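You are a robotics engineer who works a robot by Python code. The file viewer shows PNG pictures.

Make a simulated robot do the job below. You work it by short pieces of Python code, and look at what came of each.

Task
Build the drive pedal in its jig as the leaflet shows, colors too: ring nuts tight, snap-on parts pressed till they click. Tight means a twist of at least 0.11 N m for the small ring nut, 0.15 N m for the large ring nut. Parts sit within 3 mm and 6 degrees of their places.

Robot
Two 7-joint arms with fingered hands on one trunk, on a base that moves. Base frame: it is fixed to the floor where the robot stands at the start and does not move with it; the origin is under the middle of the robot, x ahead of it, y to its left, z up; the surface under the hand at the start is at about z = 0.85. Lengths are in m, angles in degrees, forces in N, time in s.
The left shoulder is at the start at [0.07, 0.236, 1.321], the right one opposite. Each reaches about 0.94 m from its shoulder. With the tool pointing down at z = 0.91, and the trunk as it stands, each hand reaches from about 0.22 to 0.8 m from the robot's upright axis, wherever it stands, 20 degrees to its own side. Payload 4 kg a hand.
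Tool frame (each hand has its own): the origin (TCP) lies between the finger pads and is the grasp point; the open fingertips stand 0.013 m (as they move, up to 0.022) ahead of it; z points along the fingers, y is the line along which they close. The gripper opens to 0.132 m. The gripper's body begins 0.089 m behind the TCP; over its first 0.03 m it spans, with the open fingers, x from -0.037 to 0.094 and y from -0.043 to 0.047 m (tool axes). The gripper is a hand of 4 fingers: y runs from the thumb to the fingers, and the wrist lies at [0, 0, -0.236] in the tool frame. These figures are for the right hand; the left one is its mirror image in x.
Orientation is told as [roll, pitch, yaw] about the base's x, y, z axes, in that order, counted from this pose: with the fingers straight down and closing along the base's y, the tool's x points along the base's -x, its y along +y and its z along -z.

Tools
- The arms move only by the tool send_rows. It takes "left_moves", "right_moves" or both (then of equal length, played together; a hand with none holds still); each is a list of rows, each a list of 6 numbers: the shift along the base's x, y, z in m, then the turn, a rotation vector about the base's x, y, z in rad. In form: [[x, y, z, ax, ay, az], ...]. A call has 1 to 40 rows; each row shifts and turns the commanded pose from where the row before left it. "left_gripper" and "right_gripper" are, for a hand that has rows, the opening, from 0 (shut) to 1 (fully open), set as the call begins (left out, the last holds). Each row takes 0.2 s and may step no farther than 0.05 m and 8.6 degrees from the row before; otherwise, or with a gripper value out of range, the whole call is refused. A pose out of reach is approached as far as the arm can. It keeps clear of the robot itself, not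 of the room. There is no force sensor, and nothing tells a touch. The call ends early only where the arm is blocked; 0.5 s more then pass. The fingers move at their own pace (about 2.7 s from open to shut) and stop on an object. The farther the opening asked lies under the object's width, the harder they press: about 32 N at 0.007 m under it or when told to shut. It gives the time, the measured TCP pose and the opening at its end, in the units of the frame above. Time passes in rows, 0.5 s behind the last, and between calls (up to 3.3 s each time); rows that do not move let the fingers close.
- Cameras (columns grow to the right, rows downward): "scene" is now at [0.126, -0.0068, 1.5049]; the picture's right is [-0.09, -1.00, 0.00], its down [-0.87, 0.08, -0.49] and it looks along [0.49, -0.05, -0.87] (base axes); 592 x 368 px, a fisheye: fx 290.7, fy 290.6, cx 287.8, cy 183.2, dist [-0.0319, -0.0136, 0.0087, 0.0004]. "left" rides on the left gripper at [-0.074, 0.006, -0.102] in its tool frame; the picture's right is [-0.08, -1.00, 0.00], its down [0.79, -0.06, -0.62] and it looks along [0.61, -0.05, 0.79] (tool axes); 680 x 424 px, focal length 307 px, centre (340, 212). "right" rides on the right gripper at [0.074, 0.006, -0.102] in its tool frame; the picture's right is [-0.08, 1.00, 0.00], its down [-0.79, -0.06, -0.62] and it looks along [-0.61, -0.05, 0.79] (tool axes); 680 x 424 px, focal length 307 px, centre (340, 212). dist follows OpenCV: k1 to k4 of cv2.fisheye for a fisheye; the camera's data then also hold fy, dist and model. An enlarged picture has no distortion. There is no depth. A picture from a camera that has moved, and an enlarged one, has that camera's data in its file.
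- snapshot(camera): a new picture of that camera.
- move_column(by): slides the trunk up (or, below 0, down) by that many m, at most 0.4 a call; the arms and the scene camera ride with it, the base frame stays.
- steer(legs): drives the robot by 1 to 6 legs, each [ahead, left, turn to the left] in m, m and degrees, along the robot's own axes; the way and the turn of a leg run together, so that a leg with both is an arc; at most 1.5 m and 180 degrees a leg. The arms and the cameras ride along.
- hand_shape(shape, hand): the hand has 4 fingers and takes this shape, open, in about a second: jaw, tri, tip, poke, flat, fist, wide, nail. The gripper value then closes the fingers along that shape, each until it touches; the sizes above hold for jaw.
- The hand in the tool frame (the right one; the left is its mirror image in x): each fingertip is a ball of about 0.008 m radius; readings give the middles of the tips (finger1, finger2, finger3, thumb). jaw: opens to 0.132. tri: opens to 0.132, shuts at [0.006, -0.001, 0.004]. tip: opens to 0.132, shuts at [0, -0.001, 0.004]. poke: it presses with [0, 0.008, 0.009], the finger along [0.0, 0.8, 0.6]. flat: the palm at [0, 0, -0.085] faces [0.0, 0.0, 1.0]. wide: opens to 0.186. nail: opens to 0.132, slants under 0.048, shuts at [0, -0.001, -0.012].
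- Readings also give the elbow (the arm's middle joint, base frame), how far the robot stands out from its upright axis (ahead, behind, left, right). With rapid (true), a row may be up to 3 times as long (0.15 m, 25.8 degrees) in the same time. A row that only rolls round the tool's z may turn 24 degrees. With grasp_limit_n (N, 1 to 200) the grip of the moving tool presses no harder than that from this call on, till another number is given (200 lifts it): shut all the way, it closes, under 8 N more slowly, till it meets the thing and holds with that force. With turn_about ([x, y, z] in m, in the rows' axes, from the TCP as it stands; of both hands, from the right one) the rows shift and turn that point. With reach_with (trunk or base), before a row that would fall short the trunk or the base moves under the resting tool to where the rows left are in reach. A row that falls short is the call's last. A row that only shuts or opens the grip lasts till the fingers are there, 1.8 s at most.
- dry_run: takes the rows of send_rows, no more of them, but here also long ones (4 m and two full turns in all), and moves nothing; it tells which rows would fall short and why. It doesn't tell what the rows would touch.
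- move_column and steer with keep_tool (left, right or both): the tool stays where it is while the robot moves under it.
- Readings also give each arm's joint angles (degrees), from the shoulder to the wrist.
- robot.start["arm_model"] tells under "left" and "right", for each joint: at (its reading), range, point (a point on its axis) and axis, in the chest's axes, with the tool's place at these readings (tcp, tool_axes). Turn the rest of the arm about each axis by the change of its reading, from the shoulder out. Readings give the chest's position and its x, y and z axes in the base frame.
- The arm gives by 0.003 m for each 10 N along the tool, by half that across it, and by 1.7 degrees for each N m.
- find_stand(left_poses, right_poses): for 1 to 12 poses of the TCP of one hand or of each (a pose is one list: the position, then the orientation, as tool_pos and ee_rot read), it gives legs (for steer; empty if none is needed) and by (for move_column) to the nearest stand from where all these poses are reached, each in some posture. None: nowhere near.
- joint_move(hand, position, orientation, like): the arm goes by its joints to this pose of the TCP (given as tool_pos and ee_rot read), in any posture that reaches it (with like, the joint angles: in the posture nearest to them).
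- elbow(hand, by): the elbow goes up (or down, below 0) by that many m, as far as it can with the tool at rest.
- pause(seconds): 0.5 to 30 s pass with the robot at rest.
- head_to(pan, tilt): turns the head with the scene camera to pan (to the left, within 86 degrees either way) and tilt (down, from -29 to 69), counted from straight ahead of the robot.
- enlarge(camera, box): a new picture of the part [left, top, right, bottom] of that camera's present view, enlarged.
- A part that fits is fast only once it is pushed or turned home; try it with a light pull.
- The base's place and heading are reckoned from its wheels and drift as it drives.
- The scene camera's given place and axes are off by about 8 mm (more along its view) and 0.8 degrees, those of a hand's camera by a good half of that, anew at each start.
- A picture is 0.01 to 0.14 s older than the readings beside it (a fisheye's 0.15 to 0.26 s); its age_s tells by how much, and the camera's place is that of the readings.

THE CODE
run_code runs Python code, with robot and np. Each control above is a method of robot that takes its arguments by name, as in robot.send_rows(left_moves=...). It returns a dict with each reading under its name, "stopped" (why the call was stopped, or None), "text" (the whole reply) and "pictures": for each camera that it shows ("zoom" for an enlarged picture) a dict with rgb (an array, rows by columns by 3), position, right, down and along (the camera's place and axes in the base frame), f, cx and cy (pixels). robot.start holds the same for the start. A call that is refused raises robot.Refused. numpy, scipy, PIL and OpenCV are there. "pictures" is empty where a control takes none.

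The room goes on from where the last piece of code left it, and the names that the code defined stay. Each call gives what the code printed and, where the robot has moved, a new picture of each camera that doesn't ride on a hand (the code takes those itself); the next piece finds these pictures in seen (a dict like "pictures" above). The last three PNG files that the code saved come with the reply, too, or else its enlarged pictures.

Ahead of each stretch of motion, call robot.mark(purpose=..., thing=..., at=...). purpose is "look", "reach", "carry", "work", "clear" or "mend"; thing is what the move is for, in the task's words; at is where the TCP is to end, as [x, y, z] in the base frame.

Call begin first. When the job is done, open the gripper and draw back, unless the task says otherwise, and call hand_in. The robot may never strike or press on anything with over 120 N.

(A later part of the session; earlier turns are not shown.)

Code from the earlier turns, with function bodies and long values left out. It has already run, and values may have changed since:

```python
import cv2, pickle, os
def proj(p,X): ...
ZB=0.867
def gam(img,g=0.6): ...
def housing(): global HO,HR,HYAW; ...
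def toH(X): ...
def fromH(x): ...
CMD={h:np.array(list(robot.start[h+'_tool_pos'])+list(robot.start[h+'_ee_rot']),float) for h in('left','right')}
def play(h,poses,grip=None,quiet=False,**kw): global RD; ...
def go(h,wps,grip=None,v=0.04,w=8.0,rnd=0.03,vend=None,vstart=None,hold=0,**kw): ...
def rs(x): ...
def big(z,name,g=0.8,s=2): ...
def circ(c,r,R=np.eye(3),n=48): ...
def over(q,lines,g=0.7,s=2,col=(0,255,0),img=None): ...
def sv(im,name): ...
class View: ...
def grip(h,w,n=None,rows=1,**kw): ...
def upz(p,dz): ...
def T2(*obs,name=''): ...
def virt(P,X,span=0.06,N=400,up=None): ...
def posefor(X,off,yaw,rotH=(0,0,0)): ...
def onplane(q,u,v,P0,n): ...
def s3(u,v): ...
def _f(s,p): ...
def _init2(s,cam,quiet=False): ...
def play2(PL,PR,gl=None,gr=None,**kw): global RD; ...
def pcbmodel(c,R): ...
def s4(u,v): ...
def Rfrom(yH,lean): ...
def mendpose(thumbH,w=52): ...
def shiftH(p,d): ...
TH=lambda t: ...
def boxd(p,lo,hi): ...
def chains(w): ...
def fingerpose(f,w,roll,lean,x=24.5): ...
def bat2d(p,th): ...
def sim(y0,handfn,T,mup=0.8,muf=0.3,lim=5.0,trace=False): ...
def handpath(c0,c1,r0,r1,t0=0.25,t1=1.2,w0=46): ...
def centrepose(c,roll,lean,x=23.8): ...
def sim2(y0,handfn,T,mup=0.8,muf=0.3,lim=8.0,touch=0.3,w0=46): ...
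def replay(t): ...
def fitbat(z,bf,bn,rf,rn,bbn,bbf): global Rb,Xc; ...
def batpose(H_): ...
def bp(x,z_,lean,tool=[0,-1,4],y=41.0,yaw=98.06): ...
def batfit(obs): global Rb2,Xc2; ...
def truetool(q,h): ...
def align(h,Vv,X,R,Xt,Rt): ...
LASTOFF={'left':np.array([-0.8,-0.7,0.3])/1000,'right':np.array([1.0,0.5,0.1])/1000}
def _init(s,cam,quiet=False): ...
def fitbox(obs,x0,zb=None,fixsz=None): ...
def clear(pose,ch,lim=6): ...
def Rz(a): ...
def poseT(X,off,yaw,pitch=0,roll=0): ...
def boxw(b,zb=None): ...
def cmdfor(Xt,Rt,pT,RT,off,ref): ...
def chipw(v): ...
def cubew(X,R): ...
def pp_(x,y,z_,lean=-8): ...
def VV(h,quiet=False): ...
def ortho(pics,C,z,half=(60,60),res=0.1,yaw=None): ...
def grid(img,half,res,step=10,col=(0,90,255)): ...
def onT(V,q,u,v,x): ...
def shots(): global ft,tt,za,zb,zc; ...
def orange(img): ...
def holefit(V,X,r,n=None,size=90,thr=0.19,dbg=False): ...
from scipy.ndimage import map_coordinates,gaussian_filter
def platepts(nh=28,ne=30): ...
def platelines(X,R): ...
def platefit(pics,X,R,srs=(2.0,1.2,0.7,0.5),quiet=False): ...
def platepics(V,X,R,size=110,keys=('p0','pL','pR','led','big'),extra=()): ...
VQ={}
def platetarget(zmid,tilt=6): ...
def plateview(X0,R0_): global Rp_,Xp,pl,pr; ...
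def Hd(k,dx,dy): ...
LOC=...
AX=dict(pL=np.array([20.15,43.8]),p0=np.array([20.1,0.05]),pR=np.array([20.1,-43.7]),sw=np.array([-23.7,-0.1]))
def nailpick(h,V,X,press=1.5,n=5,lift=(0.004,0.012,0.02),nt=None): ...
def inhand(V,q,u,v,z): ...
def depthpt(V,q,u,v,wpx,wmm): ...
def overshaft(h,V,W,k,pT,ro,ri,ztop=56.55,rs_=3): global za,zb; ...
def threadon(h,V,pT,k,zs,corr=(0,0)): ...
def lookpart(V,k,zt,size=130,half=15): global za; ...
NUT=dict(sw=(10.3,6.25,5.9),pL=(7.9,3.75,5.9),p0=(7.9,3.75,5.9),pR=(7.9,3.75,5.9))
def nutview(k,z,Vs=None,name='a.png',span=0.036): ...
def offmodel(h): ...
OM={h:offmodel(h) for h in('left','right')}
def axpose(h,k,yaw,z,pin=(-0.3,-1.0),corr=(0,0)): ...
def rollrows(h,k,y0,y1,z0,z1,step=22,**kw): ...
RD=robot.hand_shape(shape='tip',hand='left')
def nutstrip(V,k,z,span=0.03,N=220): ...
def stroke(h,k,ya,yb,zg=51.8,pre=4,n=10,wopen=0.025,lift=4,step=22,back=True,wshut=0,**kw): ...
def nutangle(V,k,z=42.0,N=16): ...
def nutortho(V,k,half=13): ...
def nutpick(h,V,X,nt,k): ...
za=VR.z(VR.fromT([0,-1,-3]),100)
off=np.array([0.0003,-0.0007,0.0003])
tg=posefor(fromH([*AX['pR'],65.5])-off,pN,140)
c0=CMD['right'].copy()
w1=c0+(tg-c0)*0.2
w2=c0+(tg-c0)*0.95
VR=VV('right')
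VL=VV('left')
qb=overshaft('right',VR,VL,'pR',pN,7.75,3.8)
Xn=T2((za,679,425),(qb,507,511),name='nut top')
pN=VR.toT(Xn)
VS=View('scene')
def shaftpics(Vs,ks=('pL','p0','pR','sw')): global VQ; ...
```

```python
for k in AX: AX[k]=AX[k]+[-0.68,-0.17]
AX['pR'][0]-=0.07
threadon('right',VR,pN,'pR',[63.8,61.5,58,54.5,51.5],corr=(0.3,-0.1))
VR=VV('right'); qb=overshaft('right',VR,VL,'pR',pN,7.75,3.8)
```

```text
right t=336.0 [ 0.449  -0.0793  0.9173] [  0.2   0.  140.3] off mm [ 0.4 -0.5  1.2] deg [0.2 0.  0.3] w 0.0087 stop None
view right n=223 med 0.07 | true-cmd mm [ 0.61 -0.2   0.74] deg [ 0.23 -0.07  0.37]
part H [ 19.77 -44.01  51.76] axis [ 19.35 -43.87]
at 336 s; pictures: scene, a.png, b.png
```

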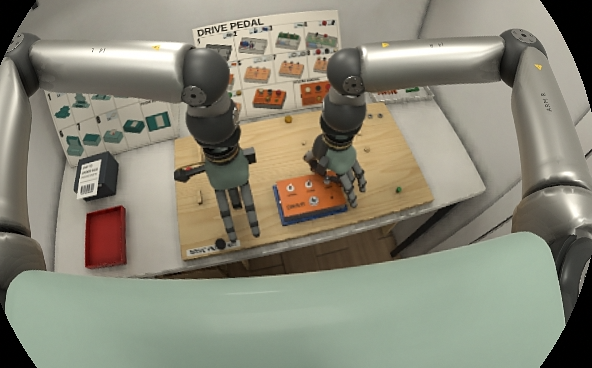

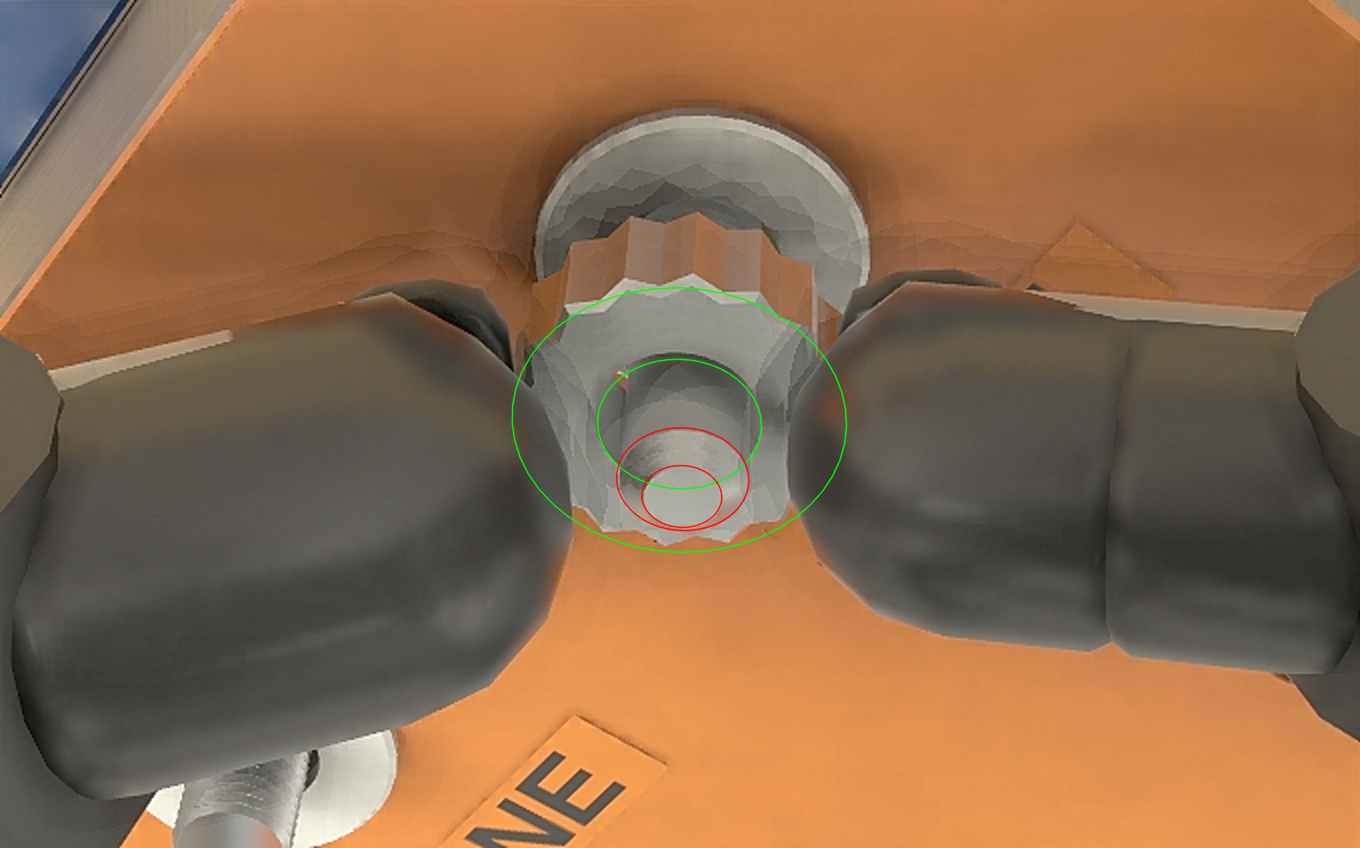

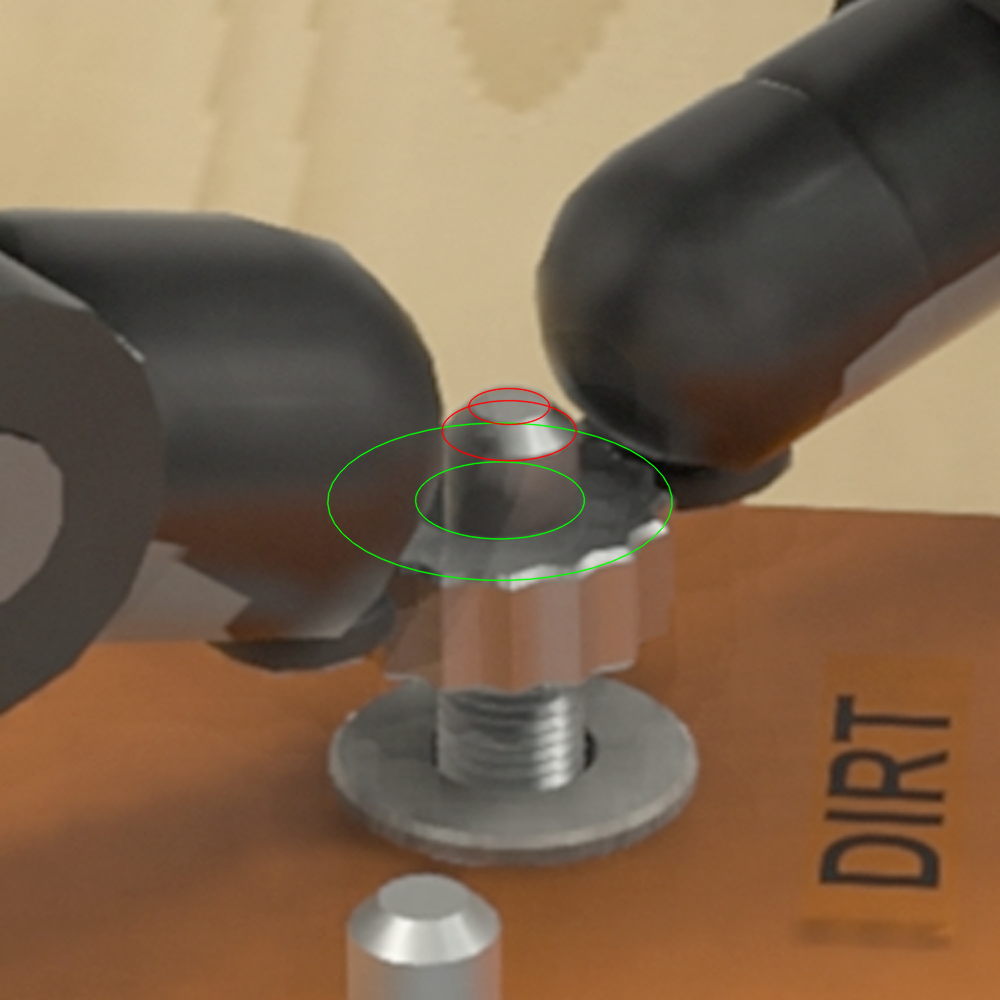

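```python
c0=shiftH(CMD['right'],[-0.3,0.1,0])
play('right',[upz(c0,-0.0015),upz(c0,-0.003)],quiet=True)
robot.mark(purpose='clear',thing='small ring nut',at=[float(x) for x in upz(c0,0.02)[:3]])
play('right',[upz(c0,-0.003),upz(c0,0.003),upz(c0,0.014)],grip=0.024,quiet=True)
OM['right']=offmodel('right')
PINR=(-0.5,-1.7)
tg=axpose('right','sw',193,39.0,pin=PINR); w0=upz(c0,0.02); w1=axpose('right','sw',190,66,pin=PINR); w2=axpose('right','sw',193,55,pin=PINR)
robot.mark(purpose='reach',thing='large ring nut',at=[float(x) for x in tg[:3]])
go('right',[w0,w1,w2,upz(tg,0.003)],v=0.012,w=8.4,rnd=0.006,vend=0.004,hold=1)
VR=VV('right'); VL=VV('left'); print('TCP',toH(VR.p),'axis in tool',VR.toT(fromH([*AX['sw'],44.85])))
za=VR.z(VR.fromT([0,-1,-3]),130); big(za,'b.png',0.6)
u0=nutangle(VL,'sw'); sv(np.vstack([u0,cv2.resize(nutstrip(VL,'pR',47),(400,400))[:,:,:].repeat(1,0).repeat(1,1).copy().__array__().take(np.r_[0:400,0:400,0],axis=1)]),'a.png')
```

```text
right 9 c [ 1.0254 -0.5138] d [-0.4129 -0.1348] rms 0.5199074989897312 yaws [100, 140, 190]
right t=341.2 [ 0.3983 -0.0401  0.9126] [  -0.1   -0.1 -167.1] off mm [-1.6  1.   0.4] deg [-0.1 -0.1 -0.1] w 0.0234 stop None
view right n=112 med 0.07 | true-cmd mm [ 0.77 -0.01  0.2 ] deg [-0.05 -0.07  0.01]
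view left n=434 med 0.11 | true-cmd mm [-1.78 -1.07  0.35] deg [-0.04  0.16 -0.28]
TCP [-23.4954  -1.4807  42.1962] axis in tool [-0.7801 -1.2849 -2.6517]
at 341 s; pictures: scene, b.png, a.png
```

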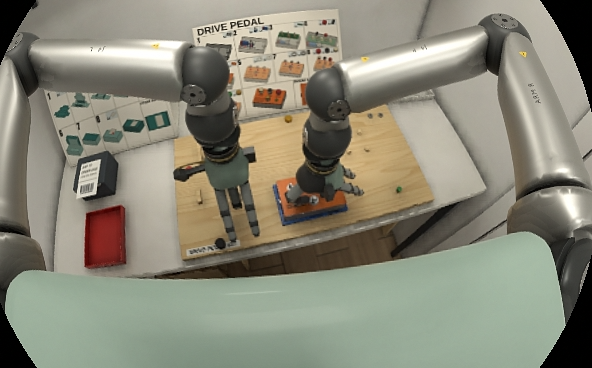

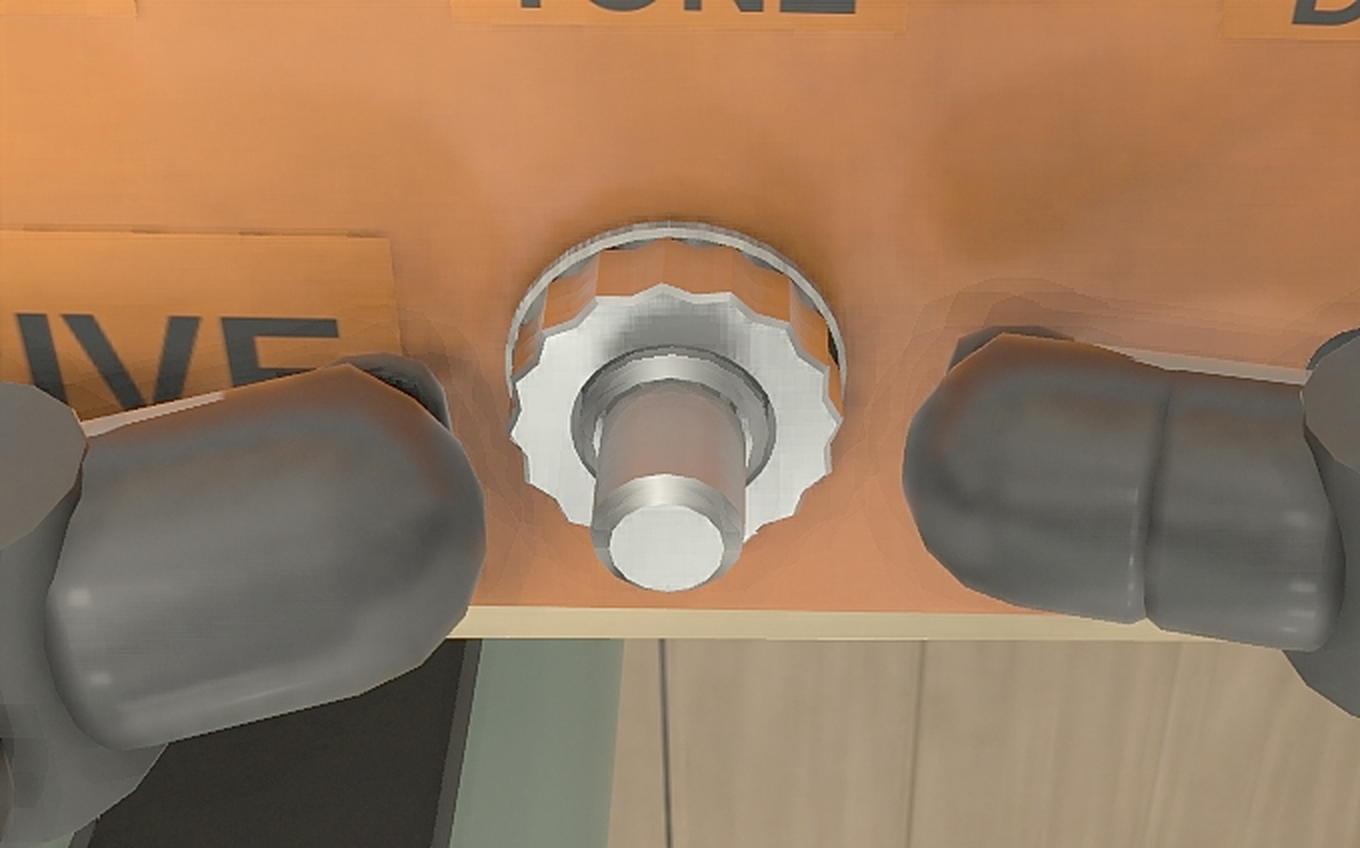

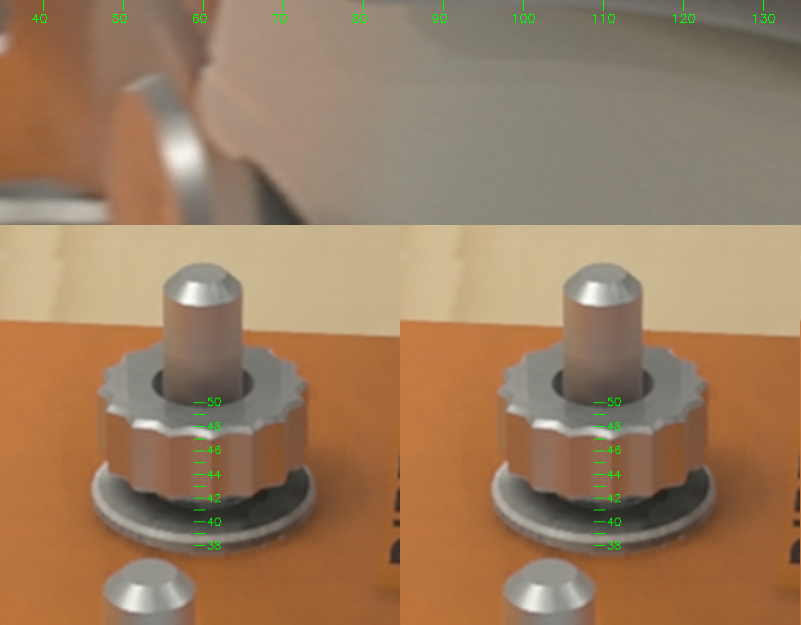

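```python
def starphase(V,k,ztop=44.7,half=45,show_=None):
    ro=NUT[k][0]; X=fromH([*AX[k],ztop]); zq=V.z(X,72); d=toH(zq['position'])[:2]-AX[k]; a0=np.degrees(np.arctan2(d[1],d[0]))
    A=a0+np.arange(-half,half,0.125); Rr=np.arange(ro+1.0,ro-2.5,-0.04); AA,RR=np.meshgrid(np.radians(A),Rr)
    P=np.stack([AX[k][0]+RR*np.cos(AA),AX[k][1]+RR*np.sin(AA),0*RR+ztop],-1).reshape(-1,3)
    uv=proj(zq,HO+P@HR.T/1000).reshape(*AA.shape,2).astype(np.float32)
    im=cv2.remap(np.ascontiguousarray(zq['rgb']),uv[...,0]-0.5,uv[...,1]-0.5,cv2.INTER_CUBIC); f_=im.astype(float)
    ch=((f_[...,2]+8)/(f_[...,0]+8)); s_=ch.mean(0); w_=np.hanning(len(A)); s_=s_-np.polyval(np.polyfit(A-a0,s_,2),A-a0)
    c_=(s_*w_*np.exp(1j*16*np.radians(A))).sum(); ph=(np.degrees(np.angle(c_))/16)%22.5
    im=gam(im,0.7)
    for a_ in ph+22.5*np.arange(-16,17):
        if A[0]<a_<A[-1]: cv2.line(im,(int((a_-A[0])*8),0),(int((a_-A[0])*8),14),(0,255,0),1)
    cv2.putText(im,'%.1f'%ph,(4,80),0,0.6,(0,0,255),2); return ph,im
def tstate(h,k,tag=''):
    V=VV(h,True); ph,im=starphase(V,k); zq=V.z(V.fromT([0,-1.5,-5]),110)
    print('%s cmd yaw %.1f true-cmd'%(tag,CMD[h][5]),np.round(V.off[:3]*1000,1),np.round(V.off[3:],2),'read yaw err %.1f'%((RD[h+'_ee_rot'][2]-CMD[h][5]+180)%360-180),'j7',RD[h+'_joint angles'][6],'phase %.1f'%ph,'axis in tool',np.round(V.toT(fromH([*AX[k],44.85])),1),RD[h+'_fingertips'][1::2])
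    TS.append((im,zq)); return V
def tshow(n=4):
    sv(np.vstack([t_[0] for t_ in TS[-n:]]),'a.png'); L=[over(t_[1],[],0.6,1) for t_ in TS[-n:]]; L+=[L[-1]*0]*(len(L)%2)
    sv(np.vstack([np.hstack(L[i:i+2]) for i in range(0,len(L),2)]),'b.png')
TS=[]; tstate('right','sw','open')
robot.mark(purpose='work',thing='large ring nut',at=[float(x) for x in tg[:3]])
play('right',[axpose('right','sw',193,38.8,pin=PINR)],quiet=True)
grip('right',0,20); tstate('right','sw','grip')
play('right',[axpose('right','sw',y,38.8,pin=PINR) for y in(186,178)],quiet=True); VR=tstate('right','sw','turn')
tshow(3)
```

```text
open cmd yaw 193.0 true-cmd [0.8 0.1 0.2] [-0.02 -0.06  0.03] read yaw err -0.1 j7 -98.6 phase 6.0 axis in tool [-0.8 -1.2 -2.6] [[-0.0001, 0.0202, -0.0103], [0.0001, -0.0221, -0.0118]]
right t=343.1 [ 0.4004 -0.0416  0.9097] [  -0.1   -0.1 -167.1] off mm [ 0.5 -0.5  0.7] deg [-0.1 -0.1 -0.1] w 0.0137 stop None
  tips [-0.0003, 0.0144, -0.0109] [0.0001, -0.0192, -0.0119]
grip cmd yaw 193.0 true-cmd [ 0.8 -0.3  0.6] [-0.01 -0.08  0.02] read yaw err -0.1 j7 -98.8 phase 7.1 axis in tool [-0.8 -1.6 -5.5] [[-0.0003, 0.0144, -0.0109], [0.0001, -0.0192, -0.0119]]
turn cmd yaw 178.0 true-cmd [0.7 0.  0.5] [-0.15 -0.35  0.02] read yaw err 0.0 j7 -84.1 phase 16.0 axis in tool [-0.6 -1.3 -5.6] [[-0.0003, 0.0144, -0.0109], [-0.0001, -0.0184, -0.0121]]
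at 344 s; pictures: scene, a.png, b.png
```

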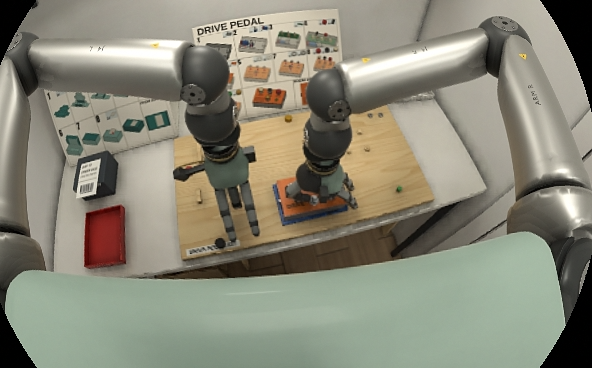

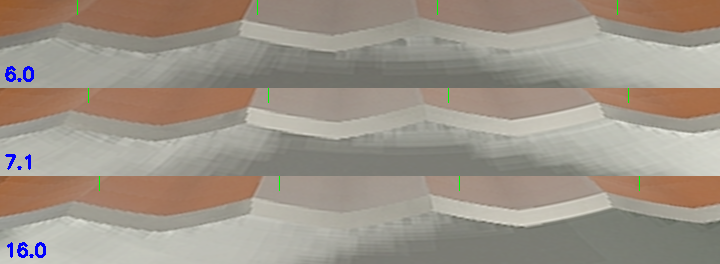

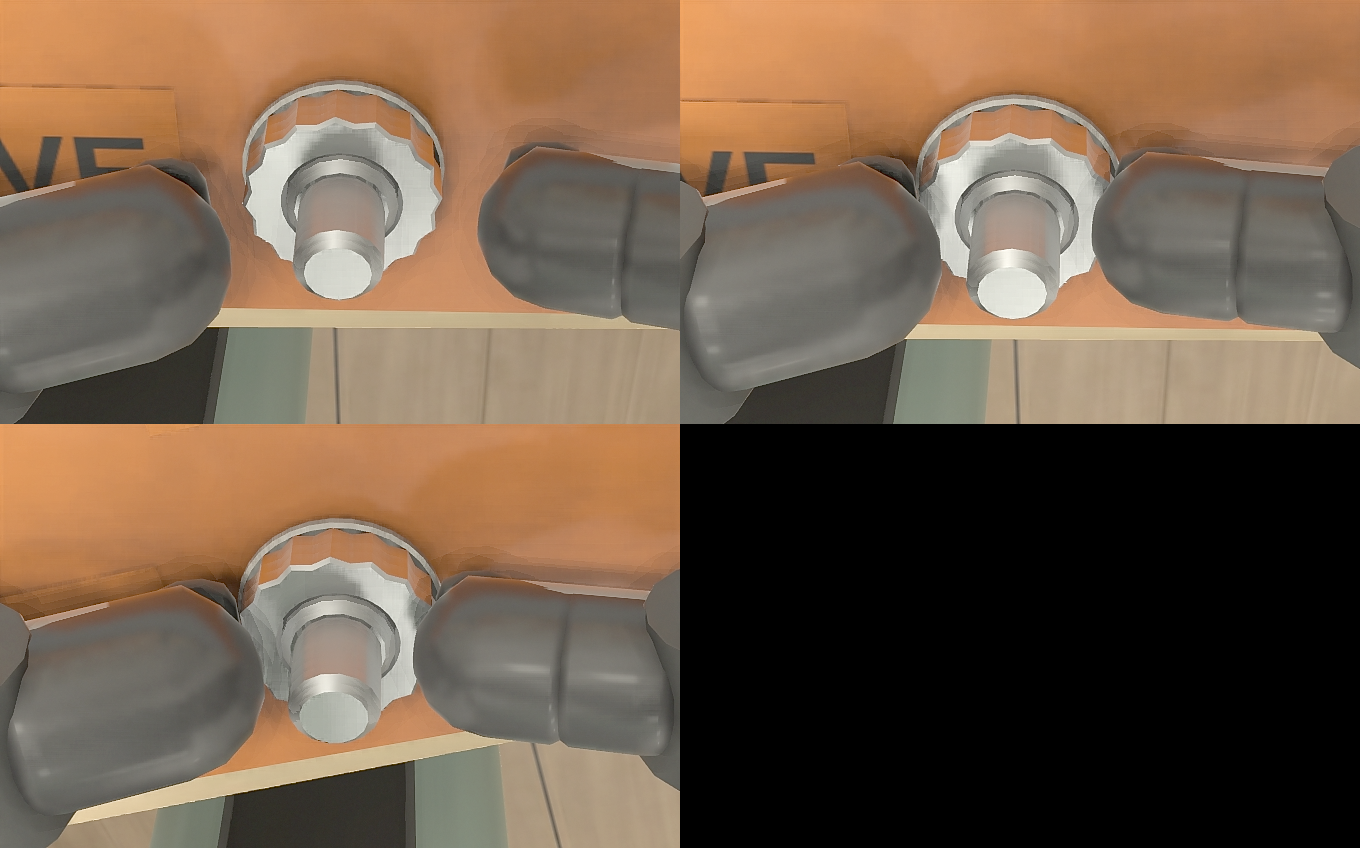

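```python
play('right',[axpose('right','sw',y,38.8,pin=PINR) for y in(170,162,154)],quiet=True); VR=tstate('right','sw','turn')
play('right',[axpose('right','sw',y,38.8,pin=PINR) for y in(146,138,130,122)],quiet=True); VR=tstate('right','sw','turn')
print(RD['right_fingertips'])
tshow(4)
```

```text
turn cmd yaw 154.0 true-cmd [0.7 0.1 0.5] [-0.2  -0.06  0.11] read yaw err 0.2 j7 -60.5 phase 12.9 axis in tool [-0.4 -1.4 -5.5] [[-0.0005, 0.0141, -0.0103], [-0.0001, -0.0184, -0.0121]]
turn cmd yaw 122.0 true-cmd [0.4 0.5 0.6] [0.09 0.1  0.12] read yaw err 0.0 j7 -28.0 phase 10.2 axis in tool [ 0.3 -1.9 -5.5] [[-0.0003, 0.0135, -0.0108], [-0.0001, -0.0184, -0.0121]]
[[0.0225, 0.0788, 0.0042], [-0.0003, 0.0135, -0.0108], [-0.0228, 0.0793, 0.0031], [-0.0001, -0.0184, -0.0121]]
at 346 s; pictures: scene, a.png, b.png
```

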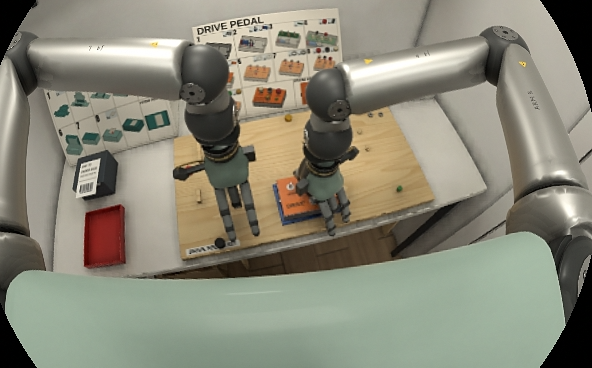

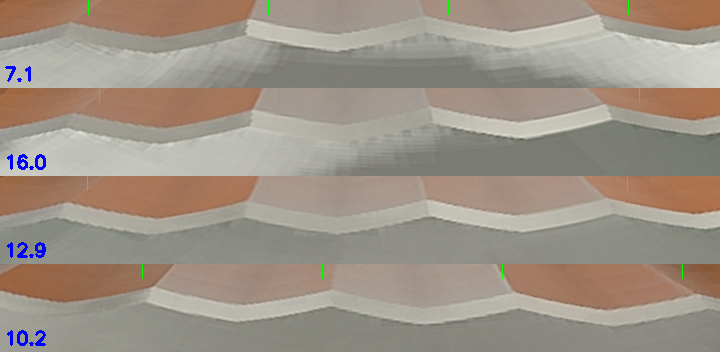

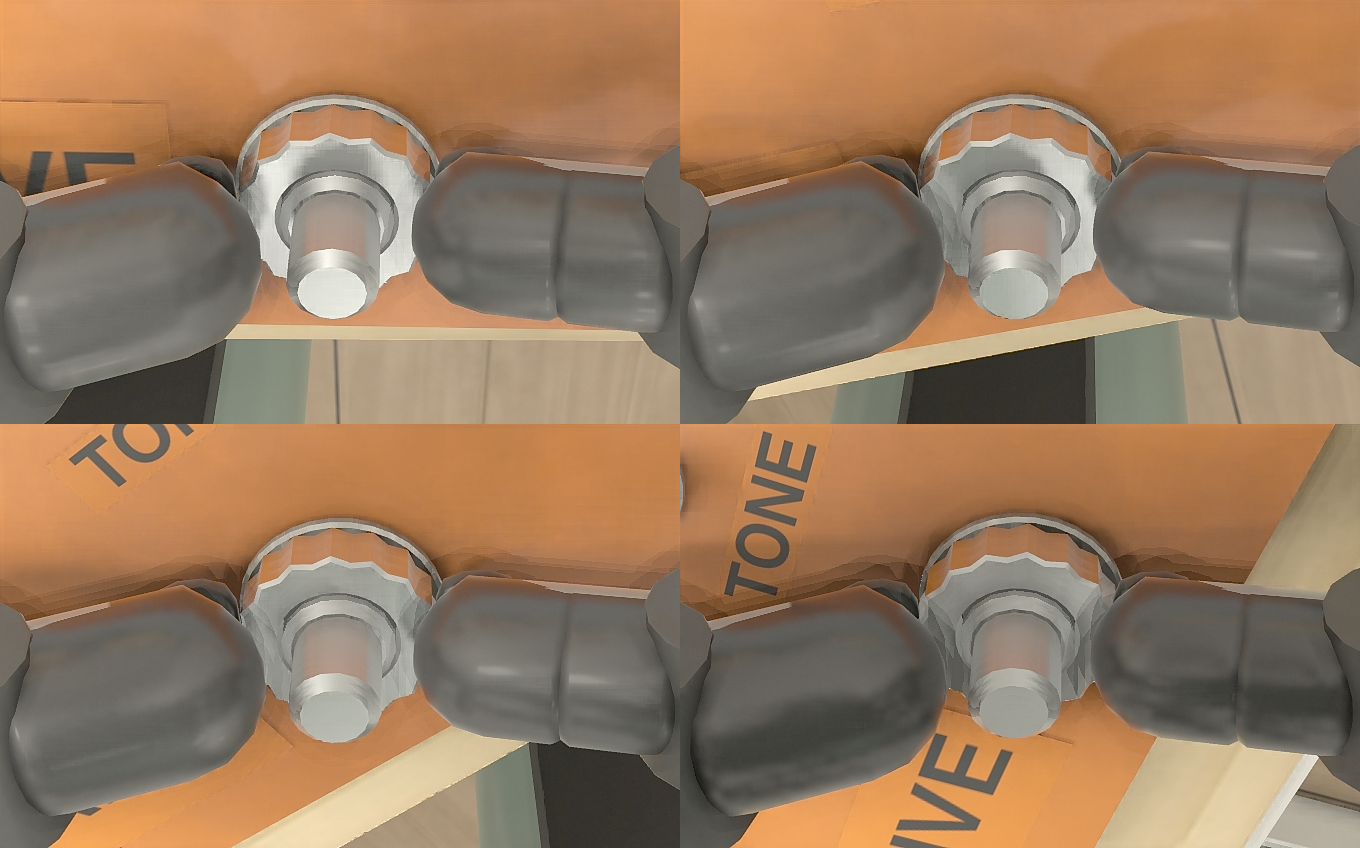

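```python
def starphase(V,k,ztop=44.5,half=45):
    ro=NUT[k][0]; X=fromH([*AX[k],ztop]); zq=V.z(X,72); d=toH(zq['position'])[:2]-AX[k]; a0=np.degrees(np.arctan2(d[1],d[0]))
    A=a0+np.arange(-half,half,0.125); Rr=np.arange(ro+1.2,ro-2.5,-0.04); AA,RR=np.meshgrid(np.radians(A),Rr)
    P=np.stack([AX[k][0]+RR*np.cos(AA),AX[k][1]+RR*np.sin(AA),0*RR+ztop],-1).reshape(-1,3)
    uv=proj(zq,HO+P@HR.T/1000).reshape(*AA.shape,2).astype(np.float32)
    im=cv2.remap(np.ascontiguousarray(zq['rgb']),uv[...,0]-0.5,uv[...,1]-0.5,cv2.INTER_CUBIC); f_=gaussian_filter(np.log(im.astype(float)+10),(1.2,2,0))
    g_=np.linalg.norm(np.diff(f_,axis=0),axis=2); cols=np.arange(len(A)); best=(0,)
    for ph in np.arange(0,22.5,0.1):
        tw=abs(((A-ph)/22.5+0.5)%1-0.5)*2
        for sl in(-0.3,0,0.3):
            base_=(tw*0.72+sl*(A-a0)/45)/0.04
            for r0 in range(8,55,2):
                sc_=g_[np.clip((r0+base_).round().astype(int),0,g_.shape[0]-1),cols].sum()
                if sc_>best[0]: best=(sc_,ph,r0+base_)
    ph=best[1]; im=gam(im,0.7); im[np.clip(best[2].round().astype(int),0,im.shape[0]-1)[::6],cols[::6]]=(0,255,0)
    cv2.putText(im,'%.1f'%ph,(4,85),0,0.6,(0,0,255),2); return ph,im
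TS=[]; tstate('right','sw','held')
ps=[axpose('right','sw',y,z,pin=PINR) for y,z in((122,39.5),(136,40),(156,40),(172,39.5),(177,38.8))]
play('right',ps,grip=0.022,rapid=True,quiet=True); tstate('right','sw','open')
grip('right',0,200); tstate('right','sw','grip')
for y in(167,157,147):
    play('right',[axpose('right','sw',y+5,38.8,pin=PINR),axpose('right','sw',y,38.8,pin=PINR)],quiet=True); VR=tstate('right','sw','turn')
tshow(6)
```

```text
held cmd yaw 122.0 true-cmd [0.3 0.4 0.6] [0.08 0.1  0.11] read yaw err 0.0 j7 -28.0 phase 10.8 axis in tool [ 0.3 -1.9 -5.5] [[-0.0003, 0.0135, -0.0108], [-0.0001, -0.0184, -0.0121]]
open cmd yaw 177.0 true-cmd [ 0.6 -0.2  0.3] [ 0.18 -0.16  0.06] read yaw err 0.0 j7 -83.1 phase 15.9 axis in tool [-0.4 -1.5 -5.8] [[0.0007, 0.0196, -0.0104], [0.0001, -0.021, -0.0123]]
right t=349.7 [ 0.3983 -0.0409  0.9098] [  0.   -0.1 176.7] off mm [-1.1  0.5  0.8] deg [ 0.  -0.1 -0.3] w 0.0142 stop None
  tips [0.0003, 0.0145, -0.0111] [0.0003, -0.019, -0.0111]
grip cmd yaw 177.0 true-cmd [ 0.2 -0.3  0.4] [ 0.19 -0.24 -0.19] read yaw err -0.3 j7 -83.0 phase 15.1 axis in tool [-0.1 -1.6 -5.7] [[0.0003, 0.0145, -0.0111], [0.0003, -0.019, -0.0111]]
turn cmd yaw 167.0 true-cmd [0.3 0.2 0.4] [-0.05 -0.16  0.31] read yaw err 0.0 j7 -73.4 phase 15.2 axis in tool [-0.  -1.3 -5.7] [[0.0003, 0.0145, -0.0111], [0.0004, -0.0189, -0.0122]]
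turn cmd yaw 157.0 true-cmd [0.3 0.3 0.7] [-0.11 -0.07  0.25] read yaw err 0.1 j7 -63.9 phase 6.0 axis in tool [ 0.  -1.4 -5.3] [[0.0003, 0.0145, -0.0111], [0.0004, -0.0189, -0.0122]]
turn cmd yaw 147.0 true-cmd [0.5 0.3 0.6] [-0.2  -0.27  0.45] read yaw err 0.5 j7 -54.5 phase 16.8 axis in tool [ 0.  -1.4 -5.4] [[0.0003, 0.0145, -0.0111], [0.0004, -0.0189, -0.0122]]
at 353 s; pictures: scene, a.png, b.png
```

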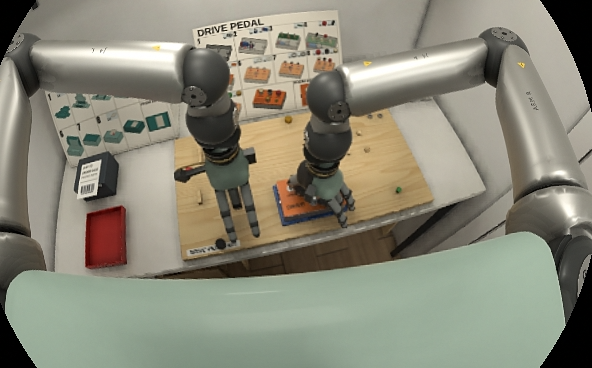

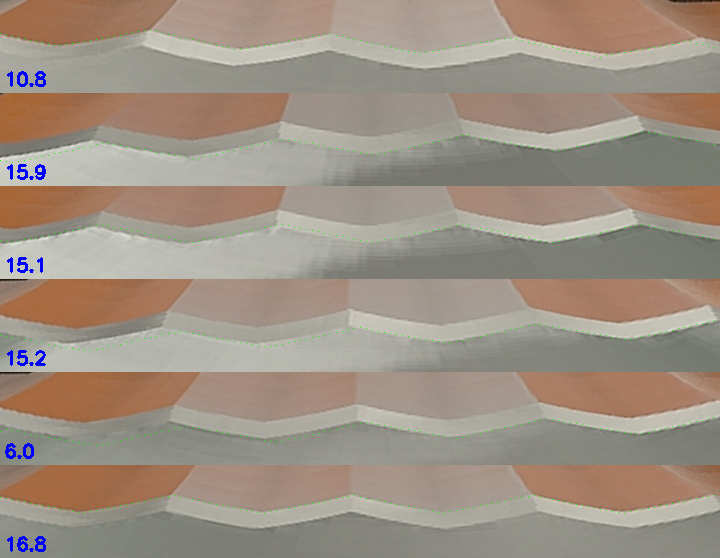

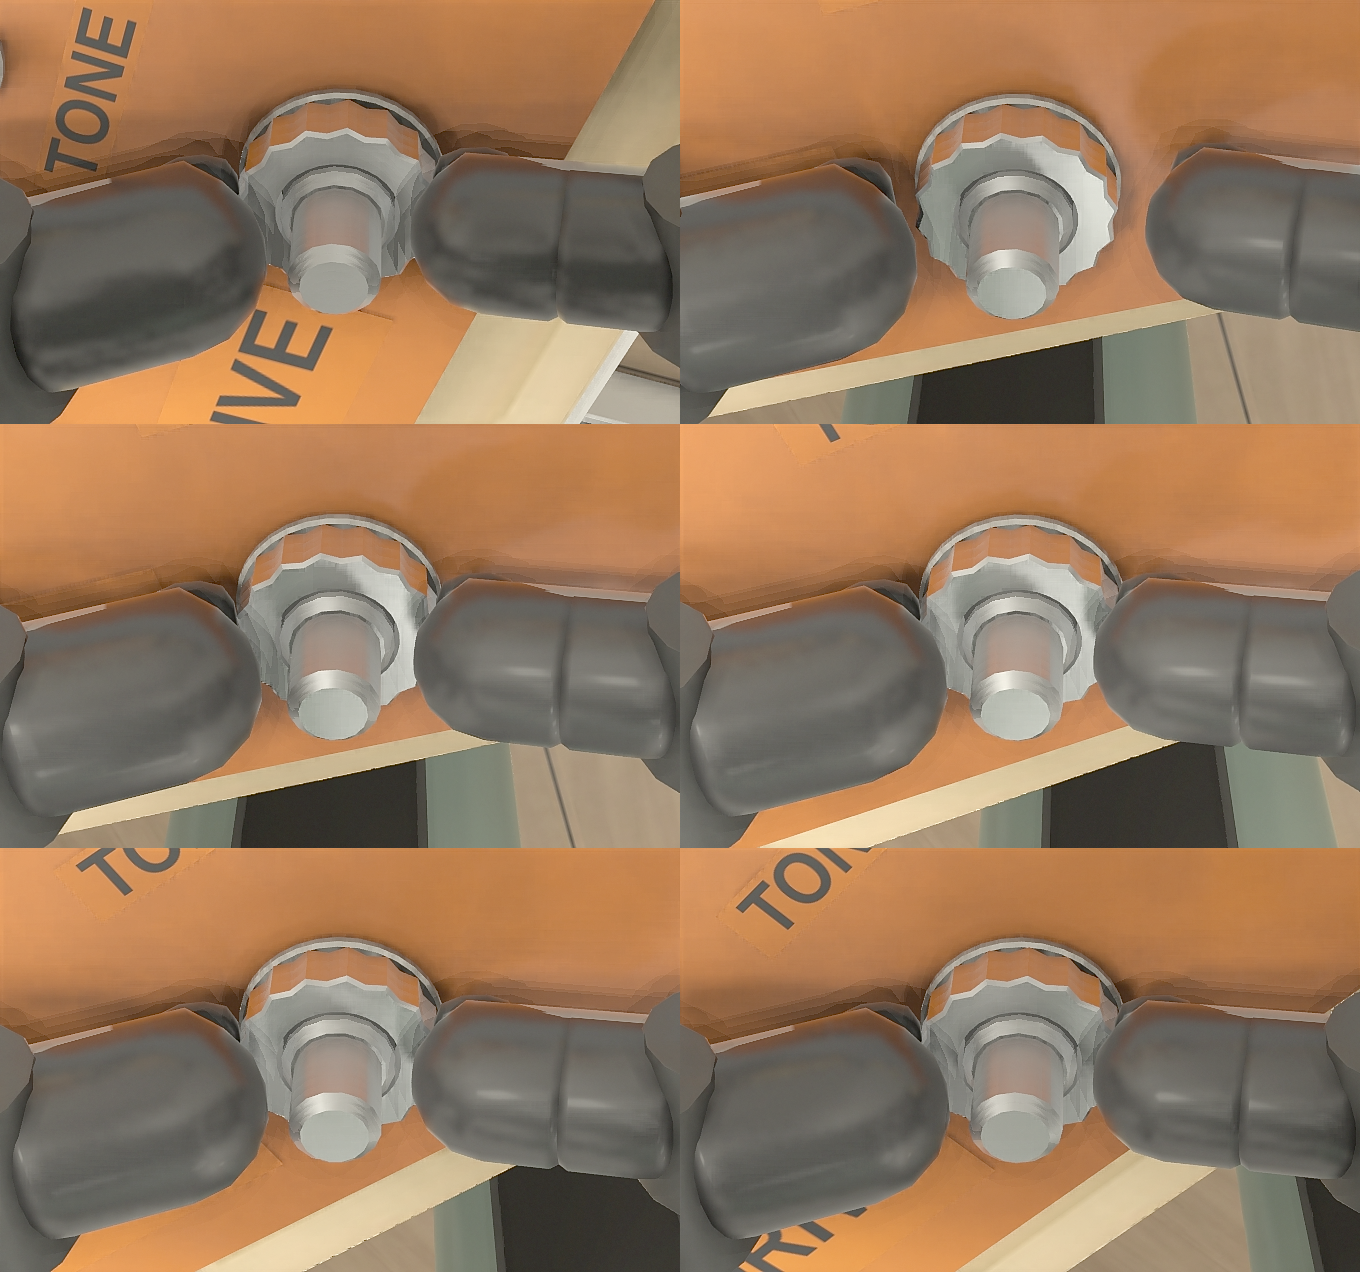

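```python
import inspect
print(RD['text'][:1800]); print(CMD, AX, OM)
V=tstate('right','sw','now'); VL=VV('left')
tshow(2)
sv(np.hstack([nutstrip(VL,'sw',44),nutstrip(VL,'pR',44),nutstrip(V,'pR',44)]),'c.png')
```

```text
time: 352.6
left_tool_pos: [0.4069, 0.1305, 0.9652]
left_ee_rot: [0.0, 0.0, 99.7]
left_grip_width: 0.0249
left_shape: tip
left_fingertips: [[-0.0232, 0.104, -0.0131], [0.0003, 0.0206, 0.0055], [0.0235, 0.1018, -0.0116], [0.0007, -0.0225, 0.0036]]
left_joint angles: [102.0, 22.4, -112.0, 122.0, -69.5, 0.2, 17.3]
left_elbow: [0.4061, 0.3969, 1.382]
right_tool_pos: [0.3981, -0.0404, 0.9107]
right_ee_rot: [-0.1, -0.2, 147.5]
right_grip_width: 0.0113
right_shape: nail
right_fingertips: [[0.0225, 0.0824, 0.002], [0.0003, 0.0145, -0.0111], [-0.0232, 0.0805, 0.0019], [0.0004, -0.0189, -0.0122]]
right_joint angles: [93.1, 25.4, -113.4, 120.5, -69.2, -8.7, -54.5]
right_elbow: [0.4007, -0.3072, 1.3272]
right joints allow a turn about the tool's z of: [230.0, -120.0]
trunk travel left (down, up): [-0.802, 0.138]
robot x, y, heading: [0.0065, 0.0559, 0.1]
stands out: [0.477, 0.288, 0.412, 0.432]
chest position: [0.0117, 0.0535, 1.3211]
chest axes: [[1.0, 0.0, -0.0034], [0.0, 1.0, 0.0001], [0.0034, -0.0001, 1.0]]
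head pan, tilt: [-5.4, 60.5]
{'left': array([  0.4105,   0.1284,   0.9652,   0.    ,   0.    , 100.    ]), 'right': array([  0.3984,  -0.0416,   0.909 ,   0.    ,   0.    , 147.    ])} {'pL': array([19.47, 43.63]), 'p0': array([19.42, -0.12]), 'pR': array([ 19.35, -43.87]), 'sw': array([-24.38,  -0.27])} {'left': array([-1.3302, -0.5056,  0.8074,  0.1598]), 'right': array([ 1.0254, -0.5138, -0.4129, -0.1348])}
now cmd yaw 147.0 true-cmd [0.5 0.4 0.6] [-0.19 -0.27  0.46] read yaw err 0.5 j7 -54.5 phase 16.8 axis in tool [ 0.  -1.4 -5.4] [[0.0003, 0.0145, -0.0111], [0.0004, -0.0189, -0.0122]]
view left n=397 med 0.11 | true-cmd mm [-1.84 -1.19  0.46] deg [-0.04  0.16 -0.28]
at 353 s; pictures: a.png, b.png, c.png
```

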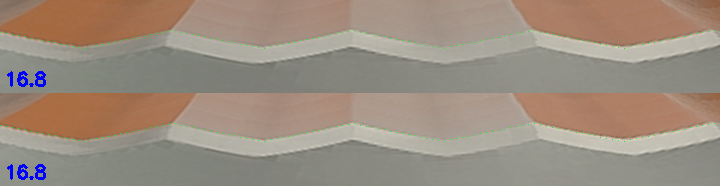

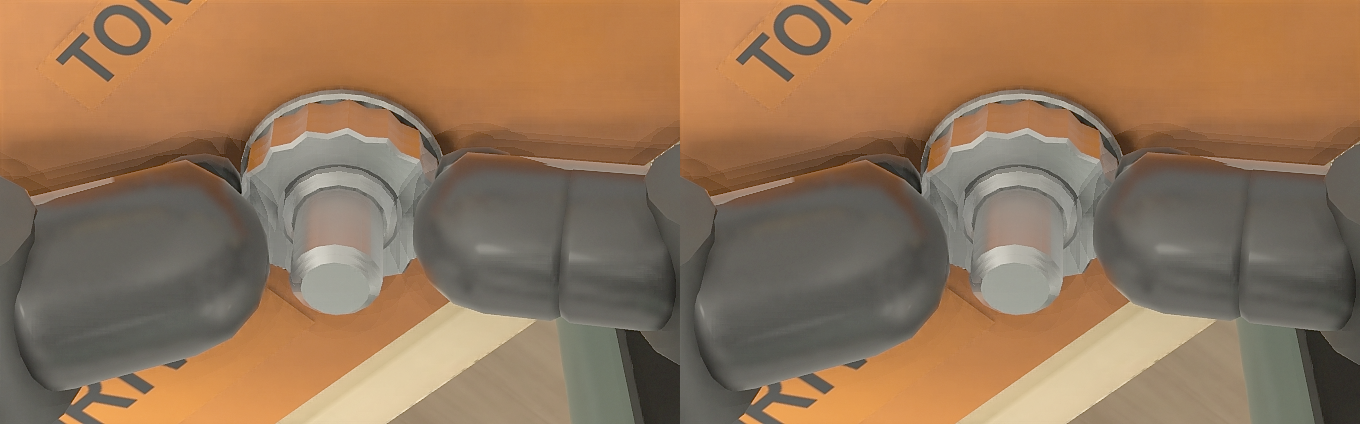

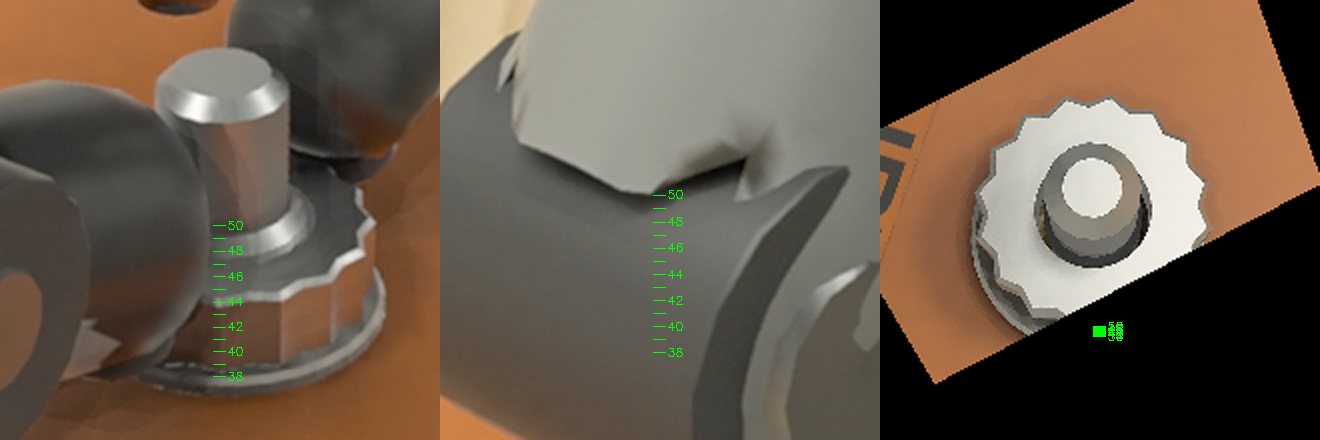

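```python
robot.mark(purpose='work',thing='large ring nut',at=[float(x) for x in fromH([*AX['sw'],38.8])])
play('right',[axpose('right','sw',y,38.8,pin=PINR) for y in (142,137)])
V=tstate('right','sw','137'); tshow(2)
```

```text
right t=353.5 [ 0.3976 -0.0404  0.9102] [  0.2  -0.1 137.3] off mm [-0.4  1.1  1.2] deg [ 0.2 -0.1  0.3] w 0.011 stop None
137 cmd yaw 137.0 true-cmd [0.4 0.3 0.7] [-0.01 -0.1   0.41] read yaw err 0.3 j7 -44.1 phase 5.9 axis in tool [ 0.1 -1.6 -5.3] [[0.0004, 0.0137, -0.0099], [0.0004, -0.0189, -0.0122]]
at 353 s; pictures: scene, a.png, b.png
```

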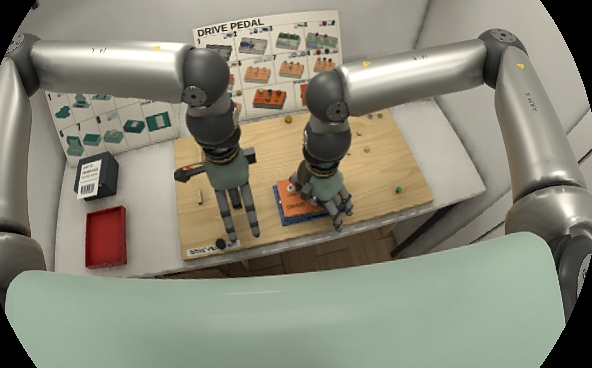

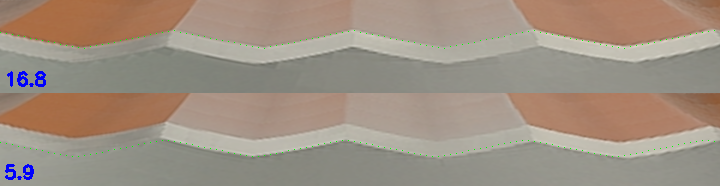

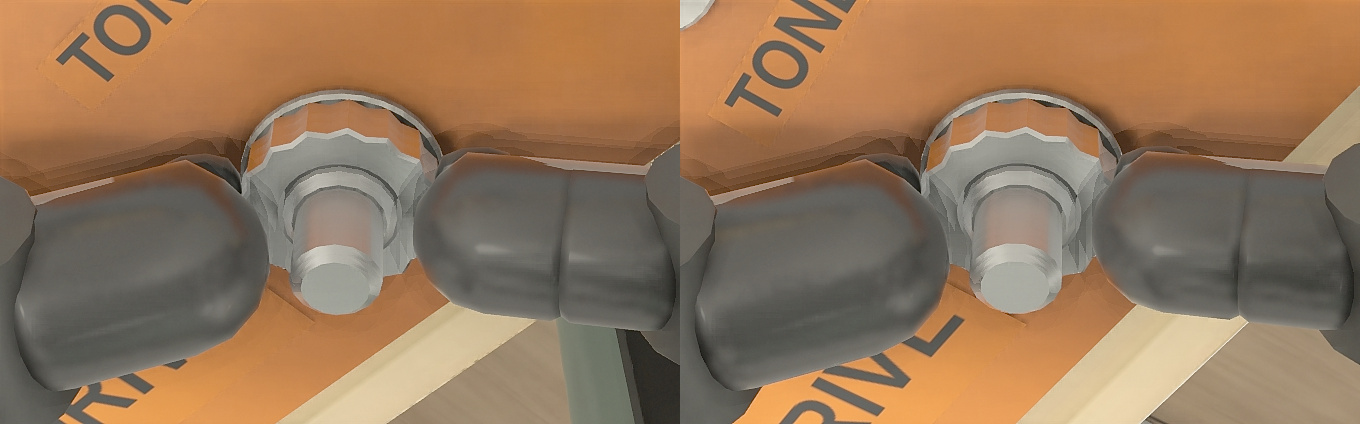

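```python
play('right',[axpose('right','sw',y,38.8,pin=PINR) for y in (130,122)])
V=tstate('right','sw','122'); tshow(2); VL=VV('left'); sv(nutstrip(VL,'sw',44),'c.png')
```

```text
right t=354.2 [ 0.3972 -0.0401  0.9102] [ -0.1  -0.2 122.4] off mm [-0.3  1.2  1.2] deg [-0.1 -0.2  0.4] w 0.0109 stop None
122 cmd yaw 122.0 true-cmd [0.6 0.4 0.8] [-0.12 -0.11  0.68] read yaw err 0.4 j7 -29.4 phase 15.0 axis in tool [ 0.1 -1.7 -5.2] [[0.0004, 0.0137, -0.0099], [0.0004, -0.0189, -0.0122]]
view left n=459 med 0.11 | true-cmd mm [-1.74 -1.06  0.27] deg [-0.04  0.17 -0.28]
at 354 s; pictures: scene, a.png, b.png, c.png
```

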